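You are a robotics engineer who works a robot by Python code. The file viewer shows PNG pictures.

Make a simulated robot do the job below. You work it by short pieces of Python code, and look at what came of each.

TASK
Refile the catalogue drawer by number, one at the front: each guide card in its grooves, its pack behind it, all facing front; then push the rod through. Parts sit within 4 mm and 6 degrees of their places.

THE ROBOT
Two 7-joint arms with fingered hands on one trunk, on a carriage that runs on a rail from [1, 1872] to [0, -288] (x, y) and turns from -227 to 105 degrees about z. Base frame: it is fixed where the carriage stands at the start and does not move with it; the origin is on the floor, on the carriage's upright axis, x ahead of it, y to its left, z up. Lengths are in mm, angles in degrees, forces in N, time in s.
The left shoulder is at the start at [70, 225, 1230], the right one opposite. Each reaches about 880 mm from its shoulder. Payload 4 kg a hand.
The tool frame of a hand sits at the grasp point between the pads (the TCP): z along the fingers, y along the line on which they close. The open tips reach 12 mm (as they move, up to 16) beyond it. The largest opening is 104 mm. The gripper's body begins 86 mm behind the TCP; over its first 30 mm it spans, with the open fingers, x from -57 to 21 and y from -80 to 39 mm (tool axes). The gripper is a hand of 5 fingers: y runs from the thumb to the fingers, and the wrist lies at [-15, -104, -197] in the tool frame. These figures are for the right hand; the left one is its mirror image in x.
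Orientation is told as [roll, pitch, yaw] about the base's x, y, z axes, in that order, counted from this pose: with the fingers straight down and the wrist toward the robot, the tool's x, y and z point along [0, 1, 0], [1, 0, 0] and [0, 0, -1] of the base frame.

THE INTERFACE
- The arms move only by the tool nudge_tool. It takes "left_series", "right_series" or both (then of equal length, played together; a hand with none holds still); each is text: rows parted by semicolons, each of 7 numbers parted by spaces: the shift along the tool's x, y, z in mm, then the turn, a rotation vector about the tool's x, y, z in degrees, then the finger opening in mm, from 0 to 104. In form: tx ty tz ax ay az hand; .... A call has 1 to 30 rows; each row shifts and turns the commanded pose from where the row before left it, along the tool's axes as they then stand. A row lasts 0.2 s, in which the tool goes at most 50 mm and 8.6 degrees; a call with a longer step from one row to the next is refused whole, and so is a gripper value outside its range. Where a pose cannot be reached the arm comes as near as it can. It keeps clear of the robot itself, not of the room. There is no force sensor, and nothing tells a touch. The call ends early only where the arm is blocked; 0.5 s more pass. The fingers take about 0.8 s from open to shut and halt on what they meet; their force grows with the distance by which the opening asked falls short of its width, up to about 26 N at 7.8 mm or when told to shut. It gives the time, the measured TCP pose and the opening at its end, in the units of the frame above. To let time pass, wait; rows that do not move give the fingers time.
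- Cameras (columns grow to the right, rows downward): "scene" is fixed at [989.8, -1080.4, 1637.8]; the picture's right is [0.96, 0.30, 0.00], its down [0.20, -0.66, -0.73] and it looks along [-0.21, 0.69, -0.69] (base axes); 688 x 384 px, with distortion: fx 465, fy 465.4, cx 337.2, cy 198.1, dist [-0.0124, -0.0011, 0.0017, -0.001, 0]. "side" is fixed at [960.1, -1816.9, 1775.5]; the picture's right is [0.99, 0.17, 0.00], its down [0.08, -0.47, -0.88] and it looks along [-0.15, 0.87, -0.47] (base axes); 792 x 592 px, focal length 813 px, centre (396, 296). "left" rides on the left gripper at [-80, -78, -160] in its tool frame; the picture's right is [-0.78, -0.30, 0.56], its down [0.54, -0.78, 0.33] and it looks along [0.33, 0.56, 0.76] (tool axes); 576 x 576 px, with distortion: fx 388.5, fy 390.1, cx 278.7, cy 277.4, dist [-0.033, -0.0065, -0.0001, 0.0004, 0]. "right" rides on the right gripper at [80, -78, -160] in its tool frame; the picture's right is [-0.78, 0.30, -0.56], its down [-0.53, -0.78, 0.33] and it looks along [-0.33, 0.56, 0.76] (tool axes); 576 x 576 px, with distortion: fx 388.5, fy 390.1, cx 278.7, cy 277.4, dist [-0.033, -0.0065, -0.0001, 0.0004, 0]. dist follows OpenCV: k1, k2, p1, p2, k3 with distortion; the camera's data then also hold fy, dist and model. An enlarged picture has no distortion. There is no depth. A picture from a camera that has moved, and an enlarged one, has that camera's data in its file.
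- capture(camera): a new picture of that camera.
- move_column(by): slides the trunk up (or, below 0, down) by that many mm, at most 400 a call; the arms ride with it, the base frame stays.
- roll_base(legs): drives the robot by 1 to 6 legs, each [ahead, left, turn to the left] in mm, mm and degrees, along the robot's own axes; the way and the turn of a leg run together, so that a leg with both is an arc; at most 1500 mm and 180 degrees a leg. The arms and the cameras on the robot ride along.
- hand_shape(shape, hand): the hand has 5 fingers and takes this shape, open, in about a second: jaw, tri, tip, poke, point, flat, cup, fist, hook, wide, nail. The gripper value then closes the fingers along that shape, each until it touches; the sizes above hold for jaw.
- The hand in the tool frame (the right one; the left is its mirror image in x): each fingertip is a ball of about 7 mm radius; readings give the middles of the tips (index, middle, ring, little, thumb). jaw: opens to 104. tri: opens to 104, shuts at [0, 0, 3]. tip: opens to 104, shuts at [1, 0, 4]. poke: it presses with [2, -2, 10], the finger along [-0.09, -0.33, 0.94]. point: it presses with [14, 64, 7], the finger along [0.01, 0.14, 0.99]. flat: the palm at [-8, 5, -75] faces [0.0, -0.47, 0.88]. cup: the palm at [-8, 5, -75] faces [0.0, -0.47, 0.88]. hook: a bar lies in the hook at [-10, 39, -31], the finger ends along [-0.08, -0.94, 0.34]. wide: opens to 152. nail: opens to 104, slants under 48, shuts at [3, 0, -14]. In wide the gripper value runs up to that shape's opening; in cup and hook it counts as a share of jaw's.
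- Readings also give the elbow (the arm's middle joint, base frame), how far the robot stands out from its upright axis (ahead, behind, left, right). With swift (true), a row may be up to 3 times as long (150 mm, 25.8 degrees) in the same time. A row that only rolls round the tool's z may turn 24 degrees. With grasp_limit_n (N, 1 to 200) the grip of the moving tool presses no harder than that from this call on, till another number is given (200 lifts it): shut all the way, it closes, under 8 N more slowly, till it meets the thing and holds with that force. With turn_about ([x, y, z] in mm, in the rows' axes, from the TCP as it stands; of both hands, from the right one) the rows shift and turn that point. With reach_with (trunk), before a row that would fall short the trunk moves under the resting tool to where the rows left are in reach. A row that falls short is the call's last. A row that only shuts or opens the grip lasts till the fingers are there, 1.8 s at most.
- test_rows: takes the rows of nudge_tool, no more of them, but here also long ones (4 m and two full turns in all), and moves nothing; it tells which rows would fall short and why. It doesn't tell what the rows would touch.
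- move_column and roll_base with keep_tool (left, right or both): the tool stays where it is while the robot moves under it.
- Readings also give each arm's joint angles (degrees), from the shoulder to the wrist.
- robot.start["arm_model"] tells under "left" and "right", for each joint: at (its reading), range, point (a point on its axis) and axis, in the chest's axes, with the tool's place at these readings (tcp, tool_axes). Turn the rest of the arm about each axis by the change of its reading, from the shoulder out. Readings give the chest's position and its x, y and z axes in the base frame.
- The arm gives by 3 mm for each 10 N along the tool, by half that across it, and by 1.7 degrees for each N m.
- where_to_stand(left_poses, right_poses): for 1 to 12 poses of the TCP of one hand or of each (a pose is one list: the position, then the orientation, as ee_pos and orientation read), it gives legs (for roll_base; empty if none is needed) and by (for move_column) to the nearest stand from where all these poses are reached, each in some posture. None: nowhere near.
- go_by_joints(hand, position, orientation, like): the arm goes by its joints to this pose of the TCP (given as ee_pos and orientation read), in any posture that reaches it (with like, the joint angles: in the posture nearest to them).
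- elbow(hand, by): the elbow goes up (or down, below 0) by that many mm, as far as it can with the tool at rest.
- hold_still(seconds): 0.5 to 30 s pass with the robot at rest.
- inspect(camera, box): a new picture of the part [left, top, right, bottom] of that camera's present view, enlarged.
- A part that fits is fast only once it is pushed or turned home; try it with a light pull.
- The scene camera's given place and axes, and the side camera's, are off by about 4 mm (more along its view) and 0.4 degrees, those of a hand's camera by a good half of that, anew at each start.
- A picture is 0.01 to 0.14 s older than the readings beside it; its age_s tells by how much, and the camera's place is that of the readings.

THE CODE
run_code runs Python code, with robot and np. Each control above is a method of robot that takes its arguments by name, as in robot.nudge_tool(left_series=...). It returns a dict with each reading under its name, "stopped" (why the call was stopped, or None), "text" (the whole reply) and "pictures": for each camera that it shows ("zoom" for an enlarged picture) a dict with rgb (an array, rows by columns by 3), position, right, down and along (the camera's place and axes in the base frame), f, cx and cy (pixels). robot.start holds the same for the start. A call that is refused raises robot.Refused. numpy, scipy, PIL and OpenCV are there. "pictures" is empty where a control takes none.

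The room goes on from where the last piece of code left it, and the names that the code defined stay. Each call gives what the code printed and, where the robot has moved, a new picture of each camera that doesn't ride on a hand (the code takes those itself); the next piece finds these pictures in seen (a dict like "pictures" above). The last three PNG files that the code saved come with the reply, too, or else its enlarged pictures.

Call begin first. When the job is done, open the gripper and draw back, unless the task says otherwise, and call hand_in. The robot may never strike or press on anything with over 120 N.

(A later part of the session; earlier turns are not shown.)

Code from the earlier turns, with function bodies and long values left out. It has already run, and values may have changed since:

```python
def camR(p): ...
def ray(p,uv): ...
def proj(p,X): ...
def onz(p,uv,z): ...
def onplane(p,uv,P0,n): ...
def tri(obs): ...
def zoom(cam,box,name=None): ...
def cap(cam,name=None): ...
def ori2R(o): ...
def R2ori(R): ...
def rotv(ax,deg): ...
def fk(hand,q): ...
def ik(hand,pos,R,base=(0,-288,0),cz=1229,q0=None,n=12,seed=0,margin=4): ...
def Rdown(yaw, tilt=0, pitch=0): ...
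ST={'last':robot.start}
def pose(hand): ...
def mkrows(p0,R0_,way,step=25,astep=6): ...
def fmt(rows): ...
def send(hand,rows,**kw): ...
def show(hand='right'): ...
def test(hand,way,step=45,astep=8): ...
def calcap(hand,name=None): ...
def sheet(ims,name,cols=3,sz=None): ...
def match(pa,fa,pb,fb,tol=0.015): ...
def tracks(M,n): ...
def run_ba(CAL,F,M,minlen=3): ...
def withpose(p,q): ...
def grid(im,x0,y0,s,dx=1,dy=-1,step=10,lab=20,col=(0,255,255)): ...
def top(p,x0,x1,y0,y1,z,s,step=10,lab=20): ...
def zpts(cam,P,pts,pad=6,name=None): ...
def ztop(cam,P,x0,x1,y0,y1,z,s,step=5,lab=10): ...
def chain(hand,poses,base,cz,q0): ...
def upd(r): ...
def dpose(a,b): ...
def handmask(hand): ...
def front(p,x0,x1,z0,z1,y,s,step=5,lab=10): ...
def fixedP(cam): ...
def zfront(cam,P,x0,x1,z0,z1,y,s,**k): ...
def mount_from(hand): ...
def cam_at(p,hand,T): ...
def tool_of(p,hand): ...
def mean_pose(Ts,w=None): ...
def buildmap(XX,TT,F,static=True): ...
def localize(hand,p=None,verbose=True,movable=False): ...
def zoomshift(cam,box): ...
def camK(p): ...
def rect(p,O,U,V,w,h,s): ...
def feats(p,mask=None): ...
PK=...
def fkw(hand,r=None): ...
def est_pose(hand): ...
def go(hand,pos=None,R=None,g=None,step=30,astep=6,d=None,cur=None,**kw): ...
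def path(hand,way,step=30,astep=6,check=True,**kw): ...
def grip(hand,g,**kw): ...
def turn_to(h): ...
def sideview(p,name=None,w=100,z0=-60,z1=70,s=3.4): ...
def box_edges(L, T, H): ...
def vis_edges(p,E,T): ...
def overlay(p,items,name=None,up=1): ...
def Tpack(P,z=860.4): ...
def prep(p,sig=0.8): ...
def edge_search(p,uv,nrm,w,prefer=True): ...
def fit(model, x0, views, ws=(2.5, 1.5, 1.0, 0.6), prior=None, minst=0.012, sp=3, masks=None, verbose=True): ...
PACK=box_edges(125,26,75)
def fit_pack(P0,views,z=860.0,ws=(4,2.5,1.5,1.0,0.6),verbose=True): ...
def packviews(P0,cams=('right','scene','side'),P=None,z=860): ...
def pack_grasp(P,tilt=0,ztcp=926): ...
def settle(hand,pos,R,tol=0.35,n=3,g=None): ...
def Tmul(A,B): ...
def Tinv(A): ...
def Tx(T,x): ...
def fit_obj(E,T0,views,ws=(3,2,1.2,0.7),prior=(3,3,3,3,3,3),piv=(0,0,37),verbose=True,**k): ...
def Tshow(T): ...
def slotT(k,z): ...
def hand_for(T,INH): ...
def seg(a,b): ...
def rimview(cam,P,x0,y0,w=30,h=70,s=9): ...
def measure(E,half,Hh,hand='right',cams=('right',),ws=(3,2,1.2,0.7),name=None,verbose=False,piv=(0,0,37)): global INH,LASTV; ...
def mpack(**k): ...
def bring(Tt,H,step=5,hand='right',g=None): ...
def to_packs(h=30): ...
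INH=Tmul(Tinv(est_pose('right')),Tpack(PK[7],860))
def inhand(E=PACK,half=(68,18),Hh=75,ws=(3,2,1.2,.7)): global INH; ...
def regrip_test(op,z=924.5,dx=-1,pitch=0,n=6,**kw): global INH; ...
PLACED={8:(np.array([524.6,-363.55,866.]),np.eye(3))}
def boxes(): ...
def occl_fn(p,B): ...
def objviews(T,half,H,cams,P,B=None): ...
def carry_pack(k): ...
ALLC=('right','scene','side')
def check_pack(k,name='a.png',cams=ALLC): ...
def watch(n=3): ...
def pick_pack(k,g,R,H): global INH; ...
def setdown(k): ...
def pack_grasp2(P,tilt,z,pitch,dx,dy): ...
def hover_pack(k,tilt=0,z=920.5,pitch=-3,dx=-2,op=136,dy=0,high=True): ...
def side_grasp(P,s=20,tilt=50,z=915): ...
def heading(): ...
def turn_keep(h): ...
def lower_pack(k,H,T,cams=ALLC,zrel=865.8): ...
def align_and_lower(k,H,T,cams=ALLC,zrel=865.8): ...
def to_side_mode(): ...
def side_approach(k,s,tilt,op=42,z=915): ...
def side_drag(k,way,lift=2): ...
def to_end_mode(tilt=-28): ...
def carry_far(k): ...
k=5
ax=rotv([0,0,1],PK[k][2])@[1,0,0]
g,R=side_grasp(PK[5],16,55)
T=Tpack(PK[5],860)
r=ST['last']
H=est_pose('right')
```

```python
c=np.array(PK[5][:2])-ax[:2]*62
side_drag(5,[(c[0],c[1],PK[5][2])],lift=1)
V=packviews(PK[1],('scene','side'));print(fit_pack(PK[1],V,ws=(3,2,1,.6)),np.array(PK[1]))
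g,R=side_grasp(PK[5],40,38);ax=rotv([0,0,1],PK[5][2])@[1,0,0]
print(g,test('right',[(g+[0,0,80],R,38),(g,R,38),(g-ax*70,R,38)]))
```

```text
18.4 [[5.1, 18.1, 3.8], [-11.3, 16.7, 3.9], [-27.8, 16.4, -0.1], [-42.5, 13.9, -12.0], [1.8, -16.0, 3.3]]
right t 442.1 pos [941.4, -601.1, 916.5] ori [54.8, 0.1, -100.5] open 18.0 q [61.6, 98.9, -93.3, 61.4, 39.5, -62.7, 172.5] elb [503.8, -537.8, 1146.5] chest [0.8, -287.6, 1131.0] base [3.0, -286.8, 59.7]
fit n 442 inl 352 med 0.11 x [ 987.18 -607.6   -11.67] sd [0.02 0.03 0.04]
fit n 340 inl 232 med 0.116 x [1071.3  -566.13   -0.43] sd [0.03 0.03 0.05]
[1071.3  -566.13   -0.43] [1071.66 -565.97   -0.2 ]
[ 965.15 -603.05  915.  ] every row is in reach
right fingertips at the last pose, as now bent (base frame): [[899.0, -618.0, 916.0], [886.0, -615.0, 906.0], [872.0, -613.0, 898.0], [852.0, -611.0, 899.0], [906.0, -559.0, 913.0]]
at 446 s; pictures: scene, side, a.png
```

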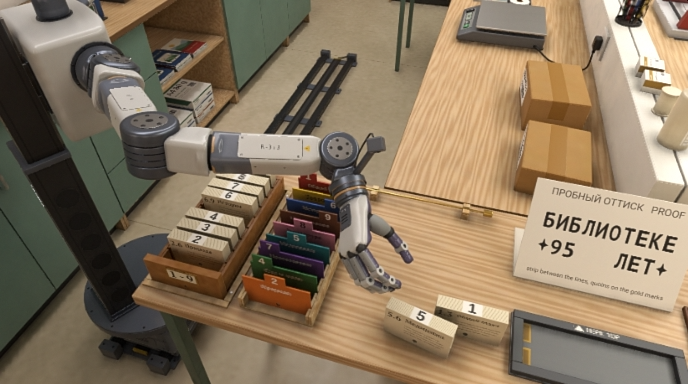

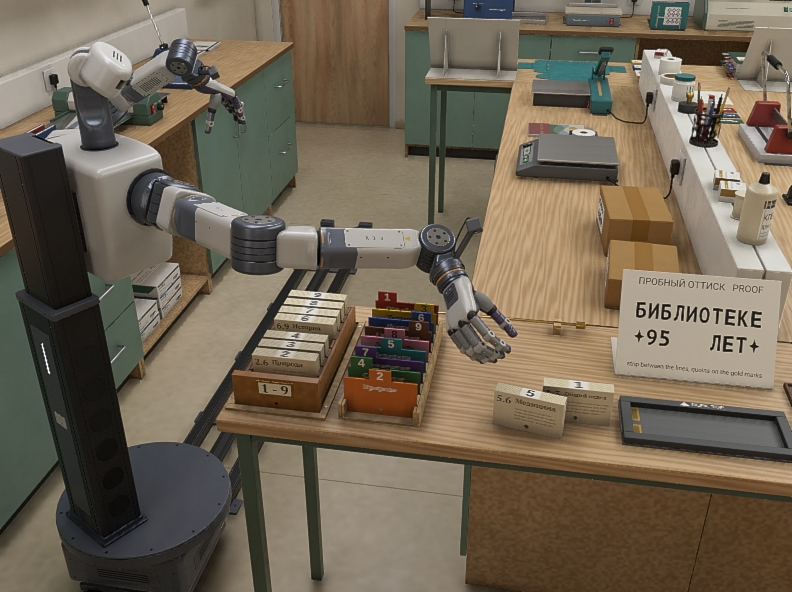

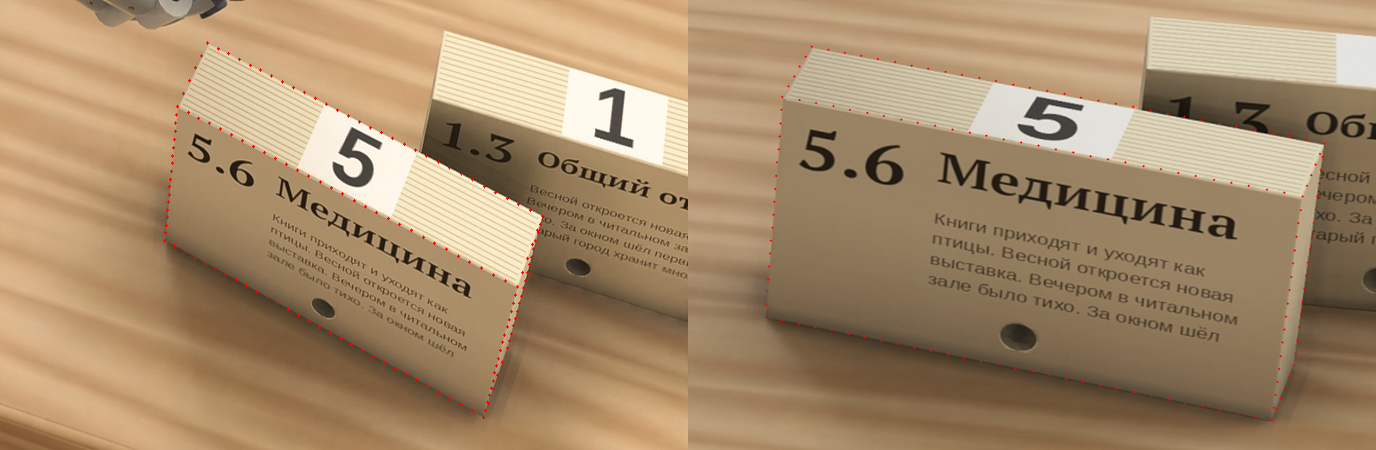

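```python
g,R=side_grasp(PK[5],40,38,918)
path('right',[(g+[0,0,80],R,40,20),(g+[0,0,45],R,40,15)]);settle('right',g+[0,0,45],R,n=1)
path('right',[(g,R,40,10)]);show()
c=np.array(PK[5][:2])-ax[:2]*60
side_drag(5,[(c[0],c[1],PK[5][2]),(928,-560,-4)],lift=2)
```

```text
right t 448.8 pos [966.6, -603.4, 917.6] ori [38.1, -0.1, -101.6] open 40.7 q [54.5, 85.4, -73.6, 31.8, 52.5, -64.1, 137.3] elb [540.5, -478.1, 1125.4] chest [1.1, -287.1, 1149.2] base [3.0, -286.8, 59.7]
22.5 [[5.7, 16.0, 4.0], [-10.4, 15.8, 3.9], [-26.8, 15.7, -0.2], [-43.2, 12.7, -11.4], [0.1, -20.5, 3.2]]
right t 452.9 pos [906.0, -557.1, 920.5] ori [37.9, -0.1, -94.3] open 15.8 q [51.2, 102.2, -79.6, 68.9, 52.8, -67.4, 153.7] elb [497.5, -541.7, 1184.3] chest [0.6, -287.3, 1146.6] base [3.0, -286.8, 59.7]
fit n 441 inl 327 med 0.144 x [ 929.47 -557.37   -8.44] sd [0.02 0.03 0.05]
at 456 s; pictures: scene, side, a.png
```

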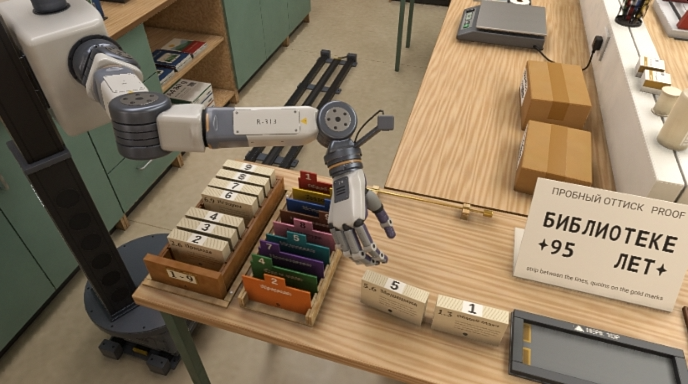

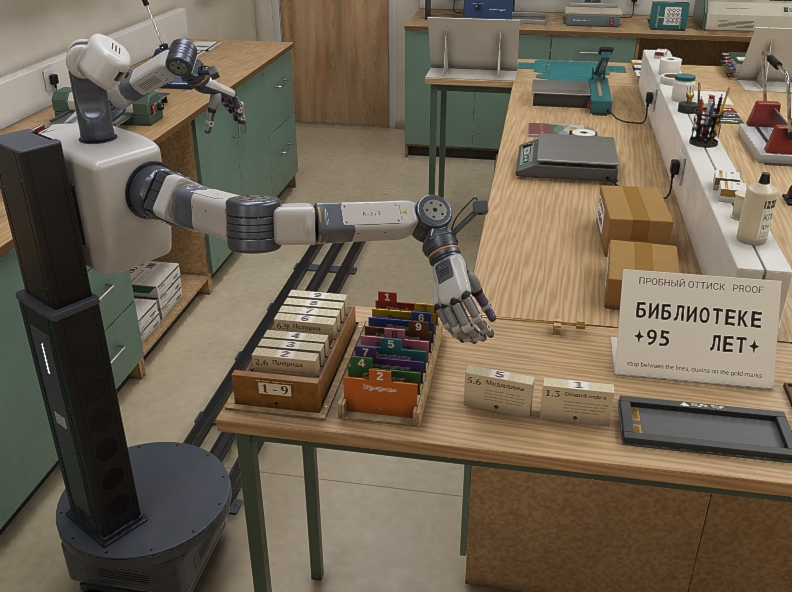

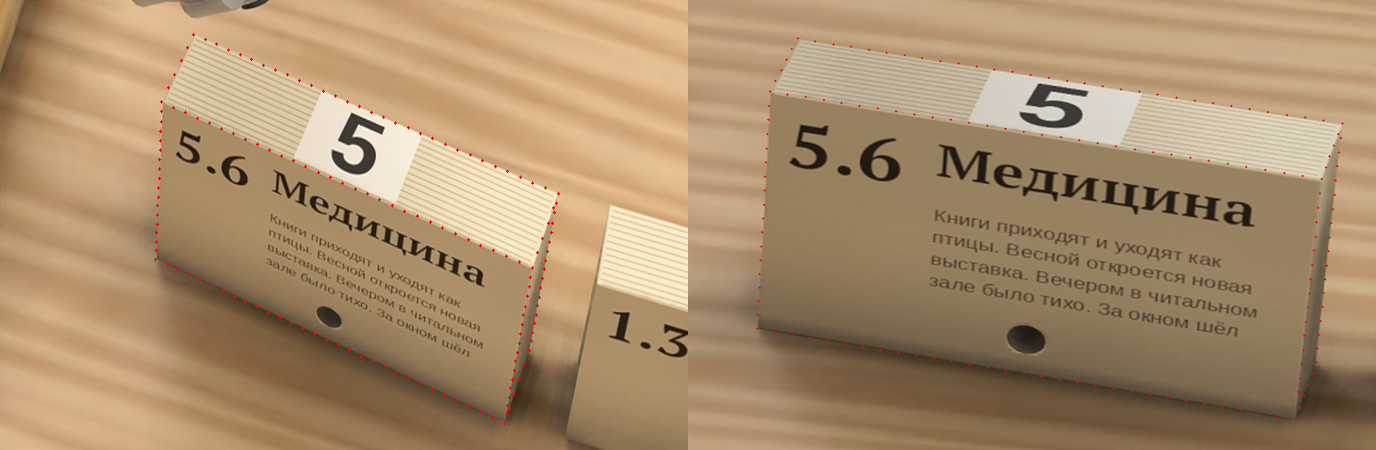

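```python
g,R=side_grasp(PK[5],55,36,918)
path('right',[(g+[0,0,80],R,40,20),(g+[0,0,45],R,40,15)]);settle('right',g+[0,0,45],R,n=1)
path('right',[(g,R,40,10)]);show()
side_drag(5,[(925,-465,2)],lift=4)
```

```text
right t 460.0 pos [922.4, -554.8, 919.4] ori [36.2, 0.2, -98.7] open 40.3 q [47.7, 96.6, -72.2, 59.4, 54.2, -71.5, 149.6] elb [520.6, -522.4, 1165.2] chest [0.3, -287.2, 1146.6] base [3.0, -286.8, 59.7]
18.9 [[5.4, 17.1, 3.5], [-12.0, 15.9, 3.8], [-28.0, 15.3, -0.4], [-43.1, 12.8, -13.8], [1.3, -17.4, 1.8]]
right t 464.5 pos [918.8, -465.5, 920.2] ori [36.2, 0.2, -88.5] open 18.1 q [48.4, 95.5, -68.2, 70.4, 48.4, -74.6, 150.3] elb [522.7, -519.8, 1163.3] chest [0.6, -287.4, 1146.6] base [3.0, -286.8, 59.7]
fit n 369 inl 277 med 0.16 x [ 926.1 -462.6   -2.7] sd [0.03 0.04 0.05]
at 468 s; pictures: scene, side, a.png
```

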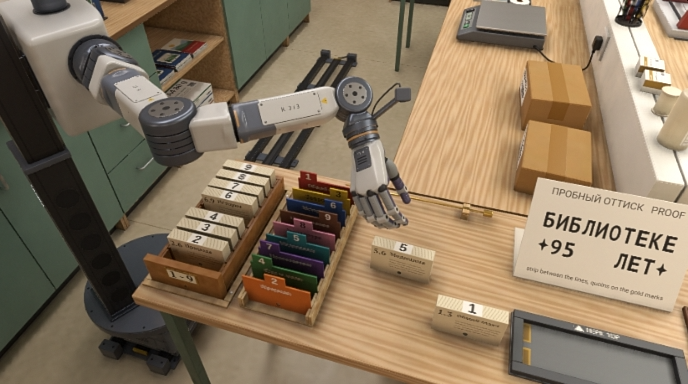

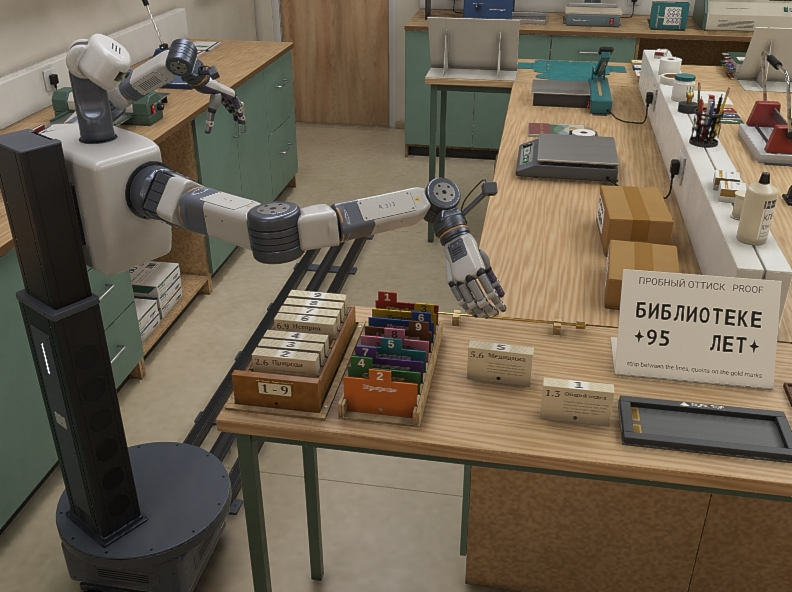

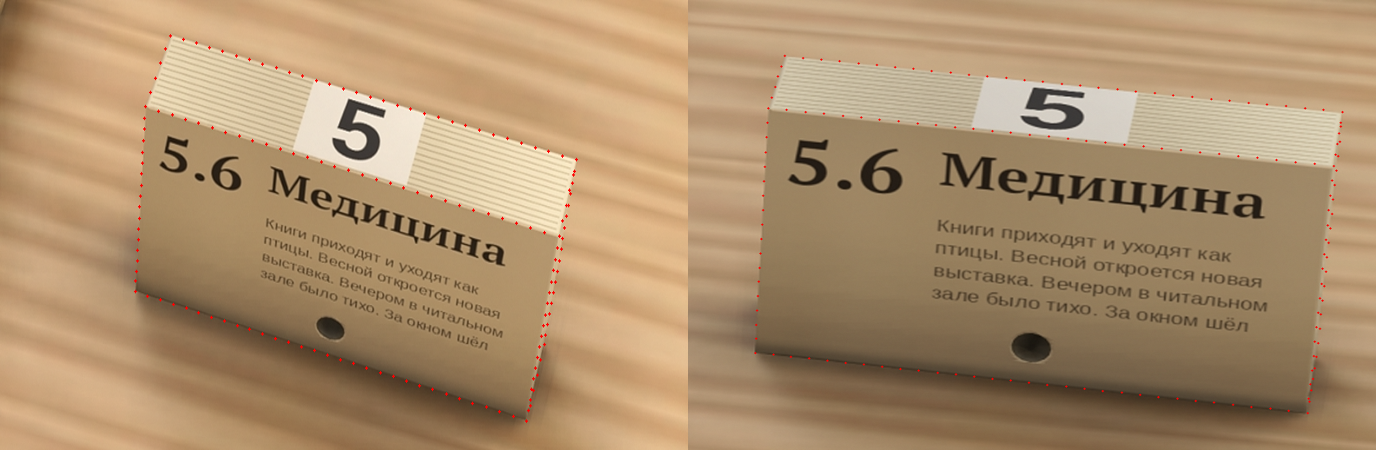

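```python
r=upd(robot.move_column(by=float(1230-ST['last']['chest position'][2])));show()
to_end_mode(-29)
g,R,H=hover_pack(5,tilt=-29,z=918.5,dy=-2.5,pitch=-2,op=134)
ok=pick_pack(5,g,R,H);print(ok);show()
```

```text
right t 469.3 pos [918.5, -463.3, 1122.8] ori [36.2, 0.2, -88.5] open 43.8 q [58.9, 97.8, -57.4, 71.6, 43.7, -88.1, 135.3] elb [511.8, -530.1, 1253.9] chest [0.7, -288.0, 1231.6] base [3.0, -286.8, 59.7]
None
right t 475.6 pos [879.5, -400.0, 1110.2] ori [-28.8, 0.0, -0.1] open 133.8 q [52.8, 94.0, -45.8, 74.5, 46.8, -83.9, 30.9] elb [524.4, -510.3, 1248.7] chest [-0.6, -287.6, 1232.3] base [3.0, -286.8, 59.7]
fit n 222 inl 177 med 0.116 x [ 927.68 -462.79   -2.46] sd [0.03 0.05 0.05]
was [ 926.1 -462.6   -2.7]
at [ 925.24 -465.08  919.26] [ 925.61 -464.29  918.5 ]
130.5 [[6.3, 72.7, -6.3], [-10.9, 72.2, -2.9], [-27.7, 67.3, -5.0], [-43.5, 64.5, -24.1], [-1.2, -71.2, -6.1]]
[ 924.96 -464.72  863.32   -0.76    1.01   -3.99] depth 12.29 121.6
[ 925.92 -463.7   863.63   -0.14    0.88   -3.92] depth 12.56 123.6
[ 925.68 -463.75  863.25   -0.21    0.99   -3.86] depth 12.17 122.9
tips in pack frame [[68.4, 6.6, -6.9], [66.8, -9.1, -2.8], [62.1, -24.5, 5.3], [58.7, -28.5, 31.0], [-67.1, -2.5, -12.8]]
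True
right t 484.4 pos [925.4, -465.6, 926.3] ori [-28.6, -2.1, -2.6] open 122.9 q [37.7, 87.2, -61.3, 55.1, 50.7, -53.5, 44.1] elb [535.6, -486.1, 1210.6] chest [0.5, -288.8, 1231.4] base [3.0, -286.8, 59.7]
at 484 s; pictures: scene, side, a.png, c.png
```

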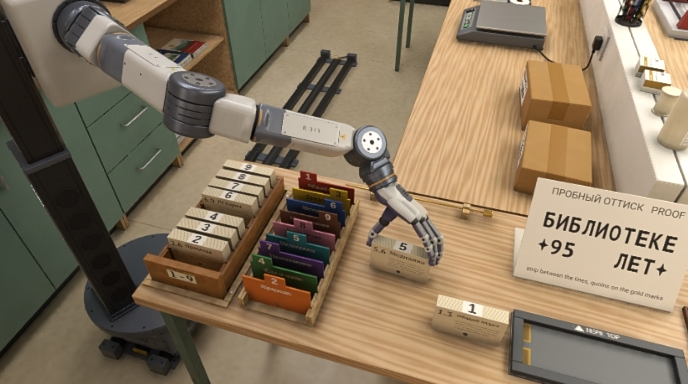

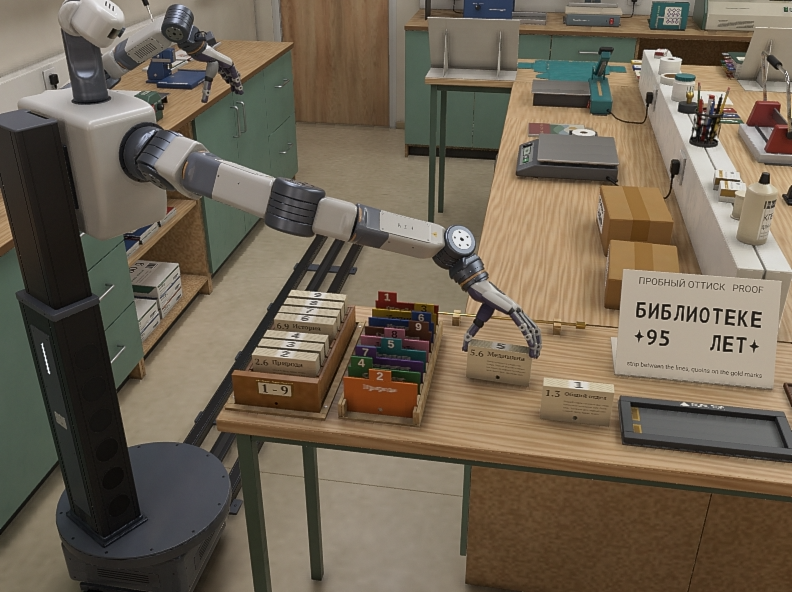

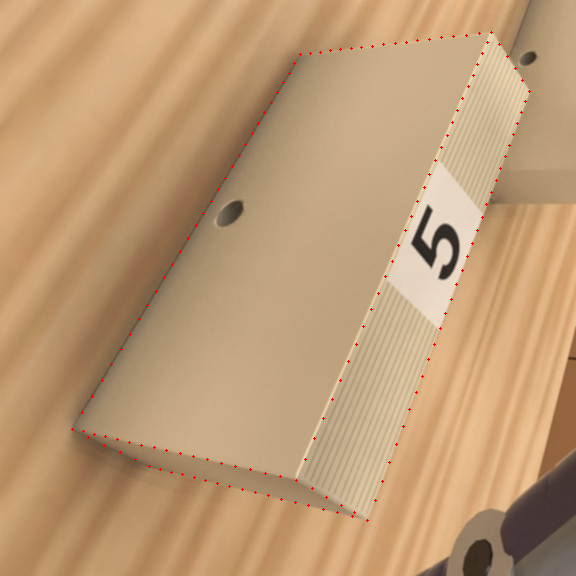

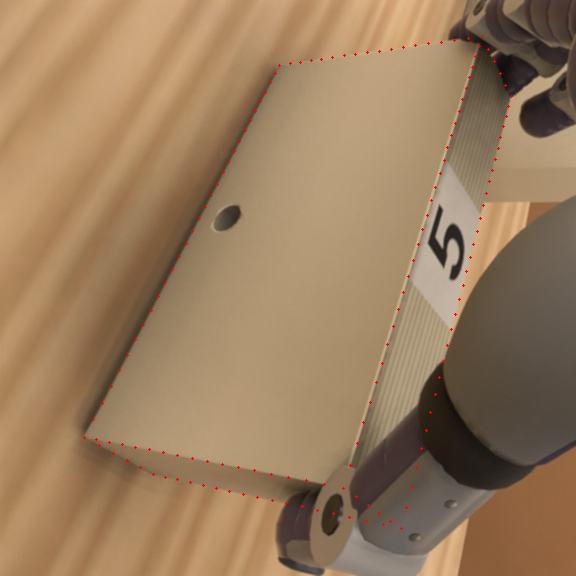

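```python
setdown(5)
g,R,H=hover_pack(5,tilt=-27,z=917,dy=-2.3,pitch=-2,op=134,high=False)
ok=pick_pack(5,g,R,H);print(ok);watch(2)
```

```text
fit n 222 inl 145 med 0.087 x [ 927.28 -462.44   -4.03] sd [0.03 0.05 0.05]
was [ 925.73 -463.75   -3.83]
at [ 924.13 -463.97  917.24] [ 925.2  -463.56  917.  ]
129.5 [[5.8, 74.6, -6.9], [-10.8, 71.2, -2.2], [-26.8, 68.5, -4.0], [-43.5, 64.3, -23.7], [-0.1, -71.5, -5.6]]
[ 925.42 -463.91  863.97    0.6     0.14   -6.53] depth 14.06 124.2
[ 925.76 -463.97  863.87    0.6     0.08   -6.68] depth 13.97 124.2
[ 925.59 -464.62  863.66    0.45    0.08   -6.81] depth 13.76 123.3
tips in pack frame [[67.1, 10.3, -10.6], [67.2, -4.6, -3.9], [62.9, -19.6, 3.5], [60.3, -24.6, 28.2], [-67.2, -1.1, -13.3]]
True
496.3 [ 926.09 -464.44  863.5     0.64   -0.12   -6.77] depth 13.6 122.9
497.3 [ 925.55 -463.88  863.5     1.02    0.12   -6.62] depth 13.6 122.9
[[6.5, 68.3, -3.9], [-10.7, 68.6, -1.7], [-26.9, 63.8, -2.9], [-42.7, 61.9, -22.6], [0.4, -67.1, -2.4]]
at 497 s; pictures: scene, side, a.png, c.png
```

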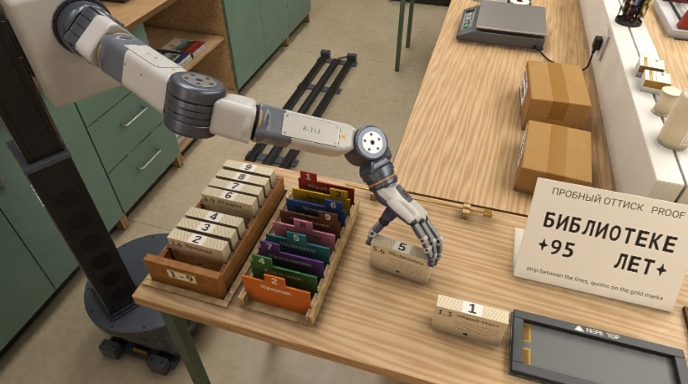

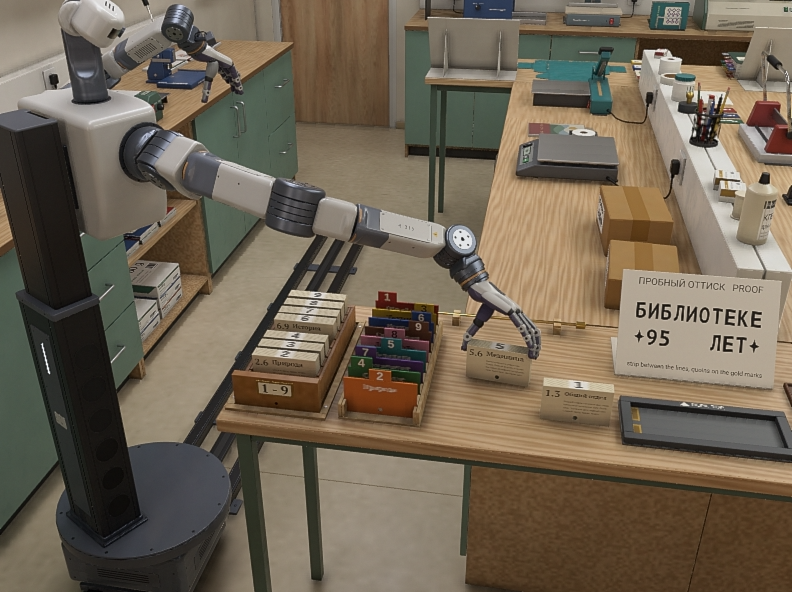

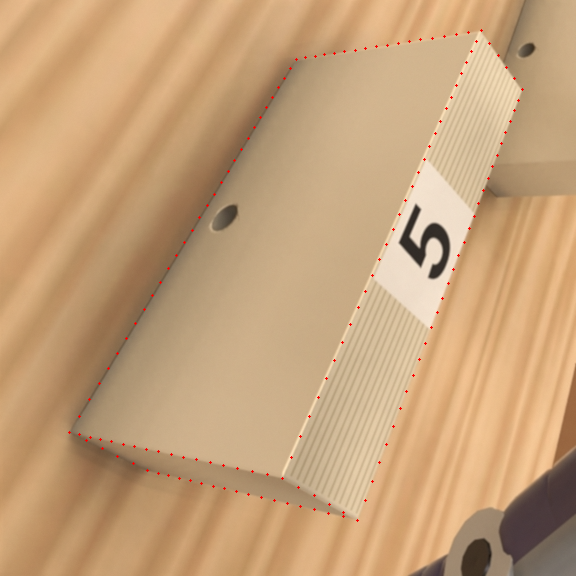

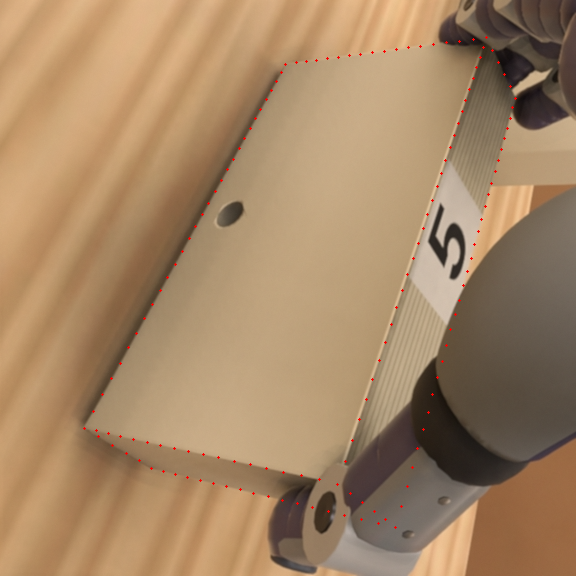

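```python
def measure(E,half,Hh,hand='right',cams=('right',),ws=(3,2,1.2,0.7),name=None,verbose=False,piv=(0,0,37),prior=(3,3,3,3,3,3)):
    global INH,LASTV
    P=localize(hand,verbose=verbose);H=tool_of(P,hand);T0=Tmul(H,INH)
    V=objviews(T0,half,Hh,cams,P);T=fit_obj(E,T0,V,ws=ws,verbose=True,piv=piv,prior=prior)
    INH=Tmul(Tinv(H),T);LASTV=V
    if name: sheet([overlay(v,[(E,T,(255,0,0,255))]) for v in V],name,len(V),(576,576))
    return H,T
def lower_pack(k,H,T,cams=ALLC,zrel=865.8):
    bring(slotT(k,T[0][2]-1),H)
    go('right',d=(0,0,-(T[0][2]-1-900)),step=4)
    H,T=mpack(cams=cams,ws=(3,2,1.2,.7));print('mid',Tshow(T),'depth',T[0][2]+75-H[0][2])
    if T[0][2]>904 or abs(Tshow(T)[4])>2: print('not entered');return False
    go('right',d=(0,0,-(T[0][2]-873)),step=7)
    H,T=mpack(cams=cams,name='b.png',piv=(0,0,70),prior=(3,3,3,.05,3,3));print('low',Tshow(T),'depth',T[0][2]+75-H[0][2])
    e=slotT(k,zrel)[0]-T[0];ym=(T[0]+T[1]@[0,0,40])[1]
    go('right',d=(0,np.clip(slotT(k,0)[0][1]-ym,-1.2,1.2),e[2]),step=2.5)
    grip('right',135);go('right',d=(0,0,45),step=12)
    return True
def check_pack(k,name='a.png',cams=ALLC):
    P=localize('right',verbose=False);T0=(PLACED.pop(k,slotT(k,866))[0]*[1,1,0]+[0,0,866.2],np.eye(3))
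    V=objviews(T0,(68,18),75,cams,P)
    T=fit_obj(PACK,T0,V,ws=(4,3,2,1.2,.7),prior=(3,3,.02,.01,.01,3));print('placed',k,Tshow(T),'off',T[0]-slotT(k,866)[0])
    PLACED[k]=T
    if name: sheet([overlay(v,[(PACK,T,(255,0,0,255))]) for v in V],name,3,(576,500))
H,T=carry_far(5);align_and_lower(5,H,T,zrel=867.4)
for k in (4,6): check_pack(k,None)
```

```text
right t 502.8 pos [698.8, -579.3, 1041.5] ori [-28.2, -2.2, -4.2] open 122.0 q [43.5, 104.3, -54.7, 111.1, 47.4, -75.7, 54.9] elb [367.9, -709.2, 1290.5] chest [0.3, -287.8, 1230.8] base [0.2, -288.0, 38.3]
right t 506.8 pos [625.4, -576.4, 1041.1] ori [-28.2, -1.9, -6.3] open 122.0 q [55.2, 62.1, -49.2, 112.3, 30.5, -103.0, 42.5] elb [339.7, -735.4, 1145.5] chest [0.4, -287.7, 1231.0] base [0.0, -286.4, 14.0]
every row is in reach
right fingertips at the last pose, as now bent (base frame): [[592.0, -455.0, 928.0], [590.0, -472.0, 934.0], [587.0, -485.0, 944.0], [585.0, -490.0, 969.0], [456.0, -467.0, 927.
right t 509.5 pos [522.8, -466.1, 1009.4] ori [-28.2, -2.1, 2.1] open 121.3 q [68.0, 56.5, -75.1, 131.8, 33.3, -112.7, 64.6] elb [375.6, -706.7, 1162.2] chest [0.4, -288.2, 1233.5] base [0.0, -286.4, 14.0]
fit n 202 inl 169 med 0.05 x [-1.22  0.82 -0.23  0.47  0.38 -0.74] sd [0.05 0.11 0.1  0.08 0.05 0.06]
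[ 522.96 -464.57  948.27    0.44    0.32   -0.98] depth 13.33857673095963
fit n 484 inl 360 med 0.109 x [-0.14 -0.52 -0.27  0.24  0.24 -0.19] sd [0.03 0.05 0.02 0.07 0.03 0.04]
[ 523.37 -465.31  915.81    0.24    0.44   -0.2 ] [-0.83  0.19 -0.19] depth 13.060500723036967
fit n 494 inl 306 med 0.162 x [-0.31 -0.11 -0.1   0.07  0.25 -0.32] sd [0.04 0.06 0.03 0.08 0.04 0.04]
[ 523.78 -465.14  915.6    -0.05    0.06   -0.03] [-0.42  0.36 -0.4 ] depth 12.956263958328009
localize: few 4
fit n 432 inl 343 med 0.07 x [ 0.17  0.94  0.67 -0.15 -0.23  0.39] sd [0.03 0.07 0.03 0.08 0.03 0.04]
mid [ 524.12 -464.56  899.89   -0.19   -0.07    0.32] depth 13.626626673061878
localize: few 1
fit n 362 inl 216 med 0.198 x [-0.24 -0.53 -0.96  0.04 -0.44 -0.25] sd [0.04 0.04 0.03 0.05 0.04 0.05]
low [ 524.82 -465.34  873.08   -0.1    -0.6     0.07] depth 12.670931091889656
fit n 361 inl 248 med 0.191 x [ 1.08  0.84  0.04  0.   -0.   -0.86] sd [0.04 0.04 0.02 0.01 0.01 0.05]
placed 5 [ 525.28 -464.66  866.24    0.     -0.     -0.86] off [1.08 0.84 0.24]
fit n 352 inl 224 med 0.179 x [ 0.41 -0.25  0.03  0.   -0.    0.16] sd [0.04 0.04 0.02 0.01 0.01 0.05]
placed 4 [ 525.13 -499.57  866.23    0.     -0.      0.16] off [ 0.93 -0.12  0.23]
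fit n 370 inl 215 med 0.219 x [ 0.29 -1.35  0.04  0.   -0.   -0.65] sd [0.04 0.04 0.02 0.01 0.01 0.05]
placed 6 [ 524.92 -431.25  866.24    0.     -0.     -0.65] off [0.72 0.3  0.24]
at 518 s; pictures: scene, side, b.png, a.png
```

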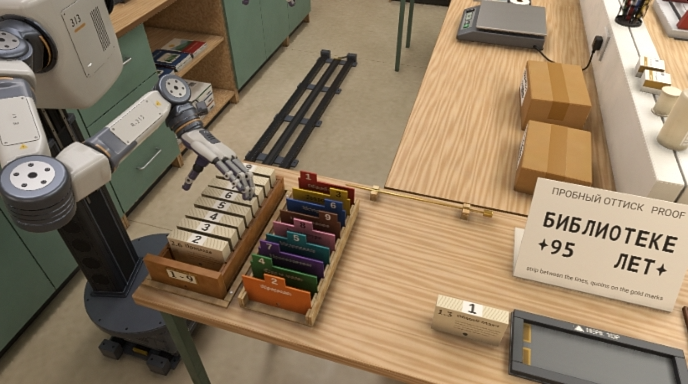

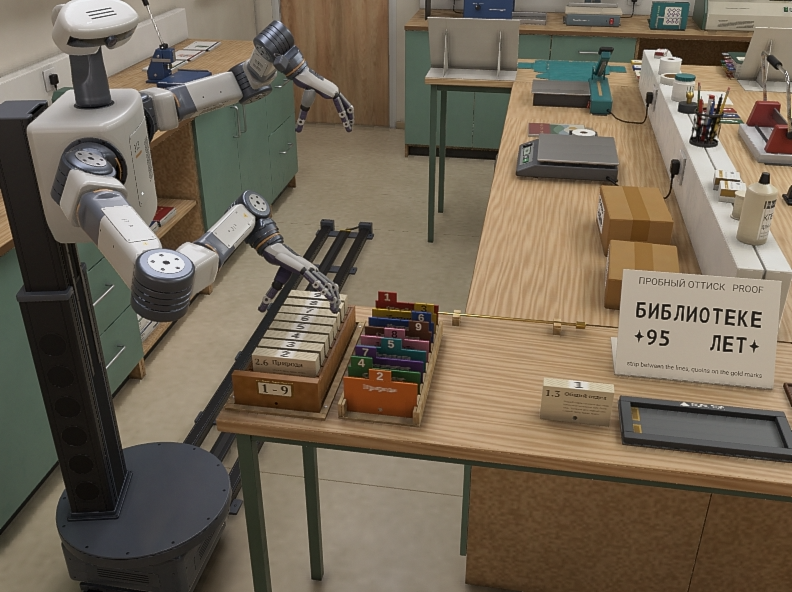

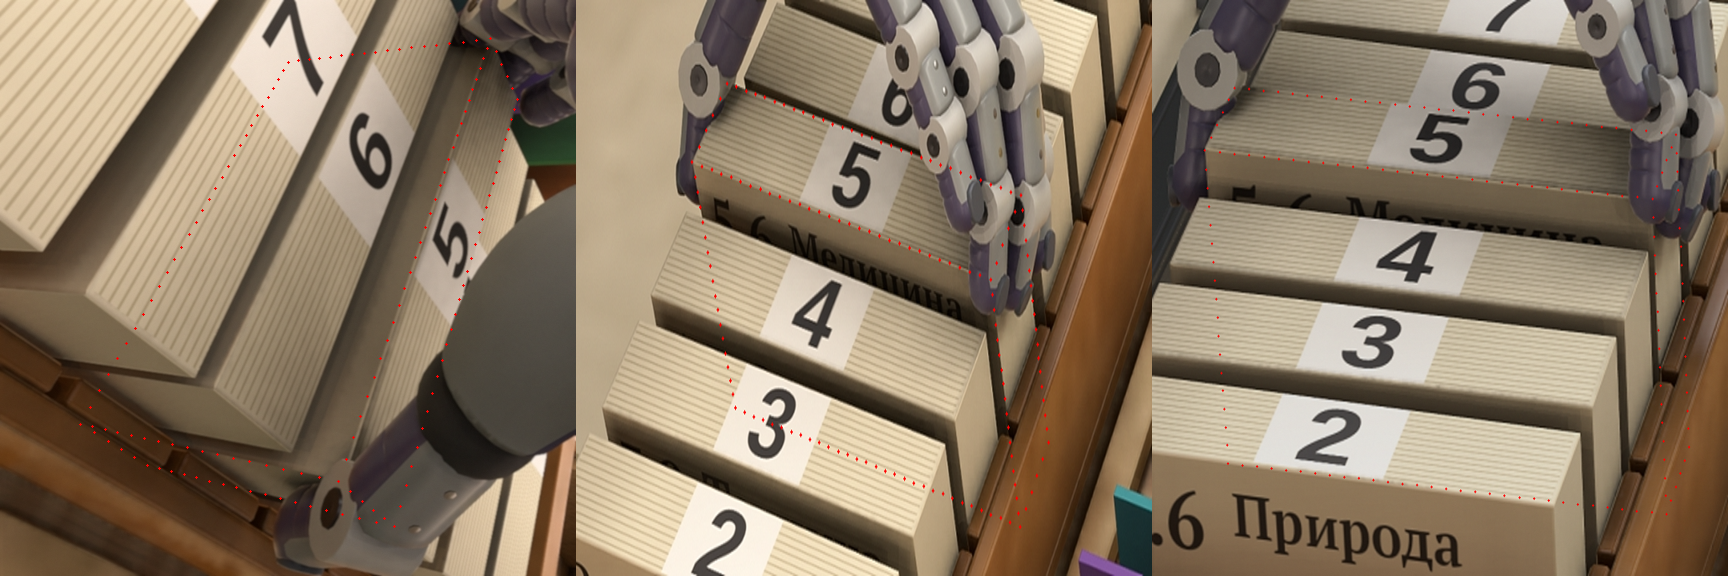

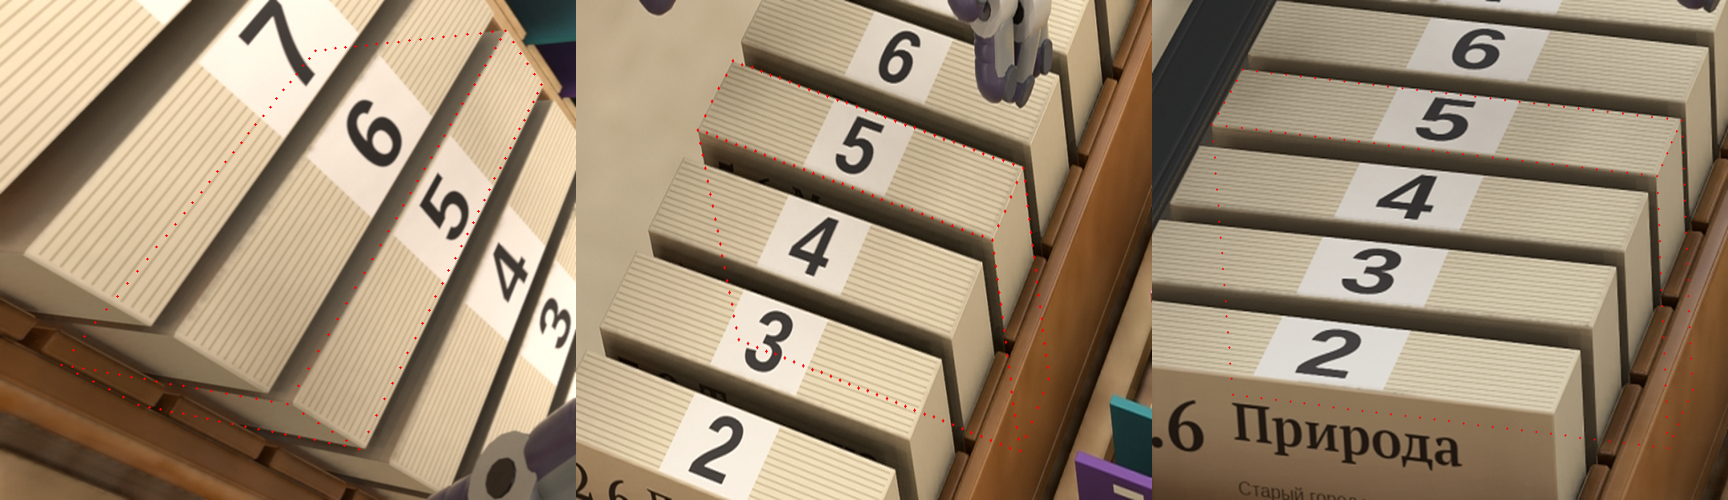

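```python
to_side_mode()
r=upd(robot.move_column(by=float(1150-ST['last']['chest position'][2])));show()
PK[1]=(1071.4,-566.05,-0.35)
g,R=side_grasp(PK[1],19,55);ax=rotv([0,0,1],PK[1][2])@[1,0,0]
tx=test('right',[(g-ax*60+[0,0,80],R,40),(g-ax*55+[0,0,10],R,40),(g,R,40)]);print(tx)
if tx.startswith('every'):
    g,R,ax=side_approach(1,19,55,op=40)
    side_drag(1,[(1020,-566,0),(988,-540,0),(986,-410,5)],lift=3)
```

```text
right t 526.1 pos [610.6, 93.6, 1117.1] ori [-9.8, 0.0, 34.9] open 42.2 q [81.1, 46.0, -62.5, 91.0, 45.7, -100.2, 52.8] elb [558.4, -247.2, 1204.1] chest [0.8, -288.5, 1232.6] base [-0.7, -288.3, 59.2]
None
right t 529.5 pos [900.8, -399.5, 1130.4] ori [52.0, 0.0, -82.0] open 42.2 q [42.2, 104.2, -53.2, 90.4, 39.1, -79.9, 160.8] elb [499.0, -540.7, 1294.1] chest [-0.5, -287.4, 1233.2] base [-0.7, -288.3, 59.2]
right t 531.1 pos [899.7, -399.3, 1048.9] ori [52.0, 0.0, -81.9] open 42.2 q [40.6, 104.6, -52.2, 90.6, 39.5, -79.6, 161.3] elb [496.1, -542.6, 1210.9] chest [-0.2, -288.8, 1149.9] base [-0.7, -288.3, 59.2]
every row is in reach
right fingertips at the last pose, as now bent (base frame): [[1034.0, -595.0, 916.0], [1025.0, -595.0, 902.0], [1012.0, -596.0, 891.0], [994.0, -597.0, 885.0], [1031.0, -539.0, 911.0]]
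right t 536.0 pos [1026.3, -566.9, 914.9] ori [54.9, 0.3, -90.0] open 40.8 q [44.9, 79.0, -65.1, 25.3, 38.9, -43.0, 150.3] elb [547.5, -454.4, 1099.3] chest [0.9, -287.4, 1150.2] base [-0.7, -288.3, 59.2]
24.1 [[5.6, 17.8, 3.9], [-11.1, 16.2, 2.9], [-26.9, 15.5, 0.9], [-42.2, 15.1, -11.9], [0.8, -18.7, 2.1]]
right t 543.1 pos [943.3, -413.8, 916.9] ori [55.0, 0.2, -84.7] open 18.0 q [67.6, 91.7, -90.8, 74.9, 29.5, -70.2, 172.8] elb [527.5, -506.3, 1133.6] chest [0.2, -287.6, 1140.4] base [-0.7, -288.3, 59.2]
fit n 376 inl 198 med 0.194 x [ 987.46 -409.11    3.3 ] sd [0.04 0.04 0.06]
at 546 s; pictures: scene, side, a.png
```

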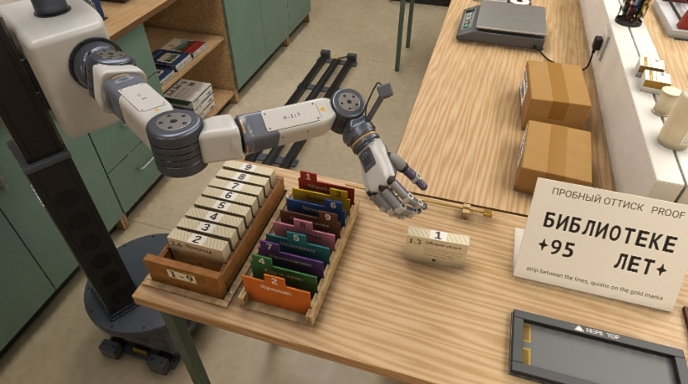

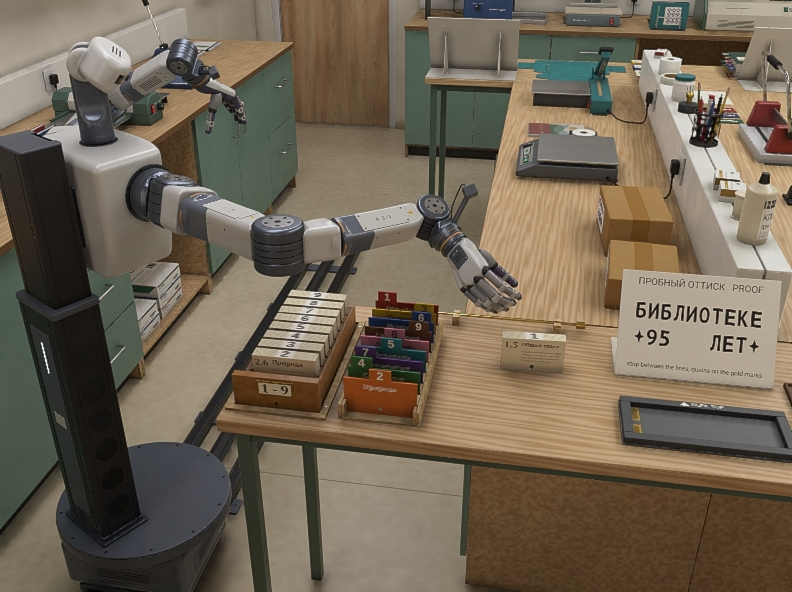

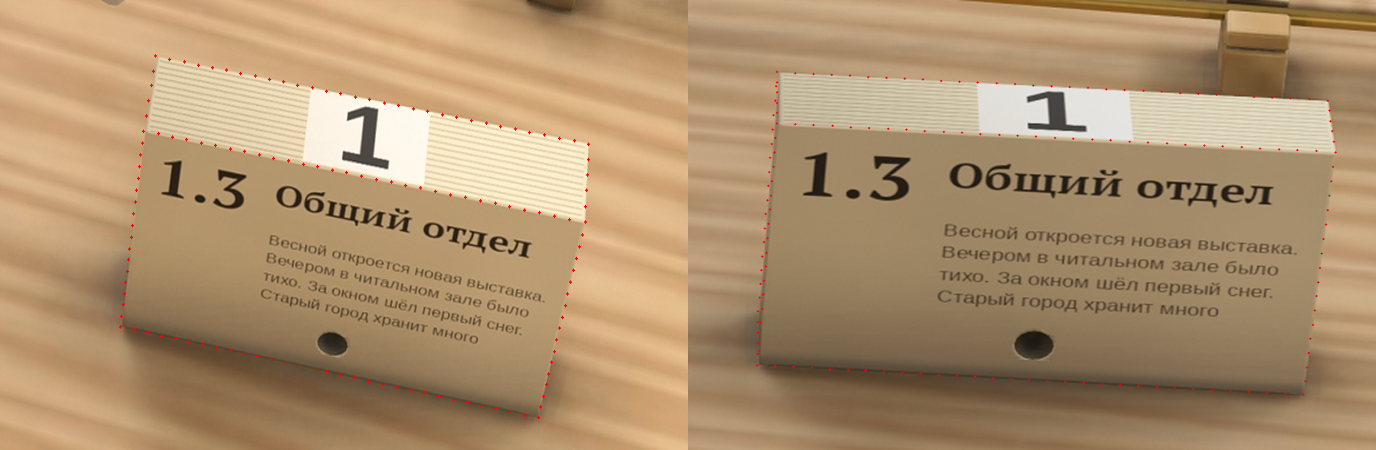

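```python
r=upd(robot.move_column(by=float(1205-ST['last']['chest position'][2])))
to_end_mode(-20)
g,R,H=hover_pack(1,tilt=-20,z=918.5,dy=-1.8,pitch=-2.5,op=134)
ok=pick_pack(1,g,R,H);print(ok);show()
```

```text
None
right t 554.6 pos [879.4, -400.5, 1109.1] ori [-20.0, -0.3, 0.1] open 134.6 q [70.8, 95.4, -57.7, 73.8, 51.6, -82.7, 29.3] elb [517.8, -522.9, 1225.1] chest [1.5, -288.6, 1211.4] base [-0.7, -288.3, 59.2]
fit n 221 inl 139 med 0.132 x [ 988.5  -408.45    3.37] sd [0.03 0.04 0.05]
was [ 987.46 -409.11    3.3 ]
at [ 987.29 -409.8   919.3 ] [ 986.52 -408.86  918.5 ]
125.9 [[6.5, 69.8, -5.1], [-10.7, 68.9, -2.3], [-27.4, 64.2, -3.3], [-42.6, 59.1, -20.1], [0.9, -65.5, -3.7]]
[ 989.51 -410.63  866.16   -1.93    0.07    2.75] depth 13.65 124.2
[ 989.31 -410.62  866.09   -1.78    0.21    3.06] depth 13.52 123.6
[ 988.34 -410.85  865.63   -1.85    0.64    2.94] depth 13.08 122.3
tips in pack frame [[68.7, 8.4, -7.9], [66.9, -8.7, -6.1], [62.0, -24.9, 1.9], [56.4, -34.8, 22.4], [-66.2, 0.0, -14.6]]
True
right t 563.5 pos [986.7, -408.3, 927.7] ori [-19.8, -2.3, 3.4] open 122.3 q [57.5, 72.6, -55.4, 28.2, 53.3, -48.7, 15.6] elb [556.8, -413.7, 1152.2] chest [-0.3, -288.4, 1206.6] base [-0.7, -288.3, 59.2]
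at 563 s; pictures: scene, side, a.png, c.png
```

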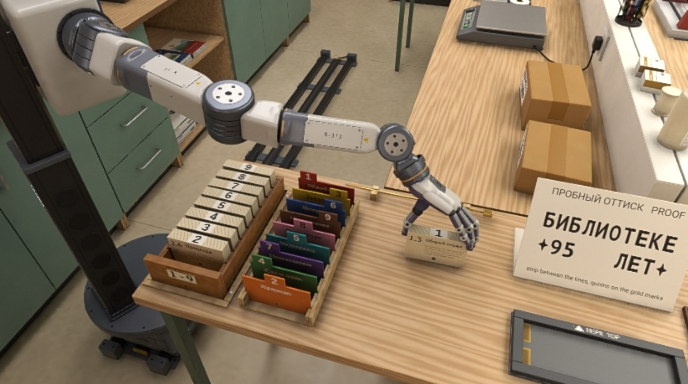

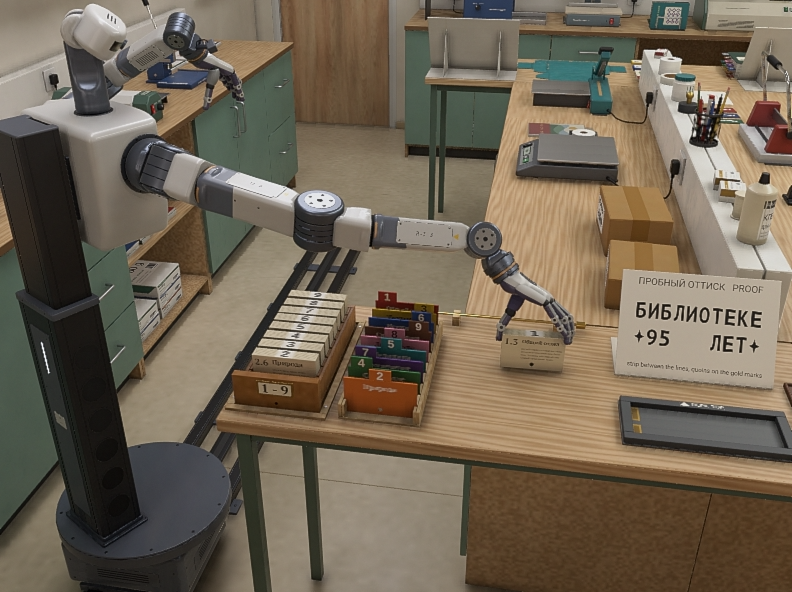

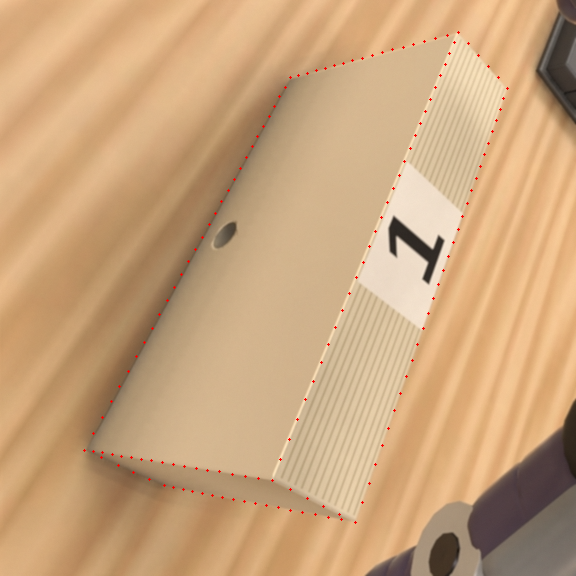

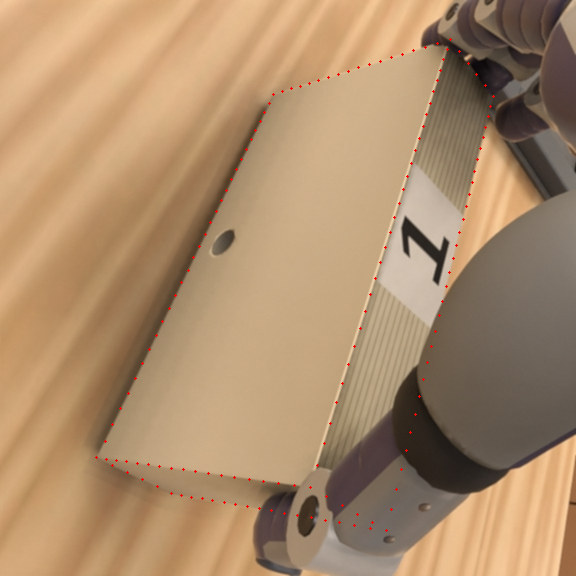

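```python
d0=inhand();watch(2);d1=inhand()
if (d0[0][0][2]-d0[1][0][2])-(d1[0][0][2]-d1[1][0][2])<0.5:
    H,T=carry_far(1);align_and_lower(1,H,T)
```

```text
564.5 [ 987.64 -410.51  865.68   -1.65    0.77    2.86] depth 13.11 122.6
565.5 [ 987.75 -409.7   865.64   -1.1     0.53    1.88] depth 13.07 123.2
[[5.5, 70.6, -3.8], [-10.8, 68.2, -0.4], [-27.4, 64.2, -3.3], [-43.6, 59.5, -20.6], [0.8, -65.2, -3.0]]
right t 571.0 pos [700.6, -581.5, 1042.2] ori [-19.2, -2.9, -5.5] open 122.7 q [60.0, 106.5, -63.2, 110.2, 53.9, -73.3, 51.1] elb [346.4, -726.4, 1254.7] chest [0.1, -288.8, 1205.2] base [-0.9, -288.7, 37.8]
right t 575.1 pos [624.9, -576.1, 1042.0] ori [-19.0, -2.8, -7.3] open 122.7 q [65.7, 68.7, -56.6, 113.0, 42.6, -95.9, 49.2] elb [326.9, -757.6, 1158.3] chest [0.2, -288.7, 1204.8] base [-2.0, -285.1, 14.0]
every row is in reach
right fingertips at the last pose, as now bent (base frame): [[591.0, -594.0, 934.0], [591.0, -611.0, 936.0], [588.0, -627.0, 944.0], [583.0, -636.0, 965.0], [458.0, -604.0, 928.
right t 577.4 pos [523.8, -603.1, 1011.5] ori [-18.7, -3.0, 1.6] open 122.7 q [55.3, 90.8, -57.4, 134.3, 45.7, -80.2, 54.7] elb [219.9, -817.6, 1208.4] chest [0.5, -288.5, 1204.8] base [-2.0, -285.2, 13.9]
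fit n 200 inl 181 med 0.042 x [-0.66 -0.25  0.16 -0.55  0.65  0.55] sd [0.05 0.1  0.12 0.06 0.06 0.06]
[ 524.71 -602.39  949.7    -0.43    0.49    0.67] depth 13.246738225547233
fit n 478 inl 300 med 0.195 x [-0.55  0.13  0.11 -0.01 -0.01 -0.2 ] sd [0.04 0.05 0.03 0.07 0.04 0.04]
[ 523.62 -600.51  916.18    0.1     0.09   -0.1 ] [-0.58  0.79  0.18] depth 13.362120571247488
localize: few 5
fit n 411 inl 323 med 0.09 x [-0.2  -0.15  0.22 -0.43  0.11  0.09] sd [0.04 0.06 0.03 0.08 0.04 0.04]
mid [ 523.28 -601.    898.85   -0.33    0.25    0.04] depth 13.584063125998796
localize: few 3
fit n 346 inl 230 med 0.097 x [ 0.59  0.11 -0.    0.03 -0.15  0.07] sd [0.04 0.03 0.03 0.05 0.05 0.04]
low [ 523.61 -601.32  873.41   -0.34    0.12    0.06] depth 13.579908588151966
fit n 369 inl 272 med 0.112 x [-0.56  0.62 -0.01  0.    0.    0.29] sd [0.03 0.03 0.02 0.01 0.01 0.04]
placed 1 [ 523.64 -600.68  866.19    0.      0.      0.29] off [-0.56  0.62  0.19]
at 586 s; pictures: scene, side, b.png, a.png
```

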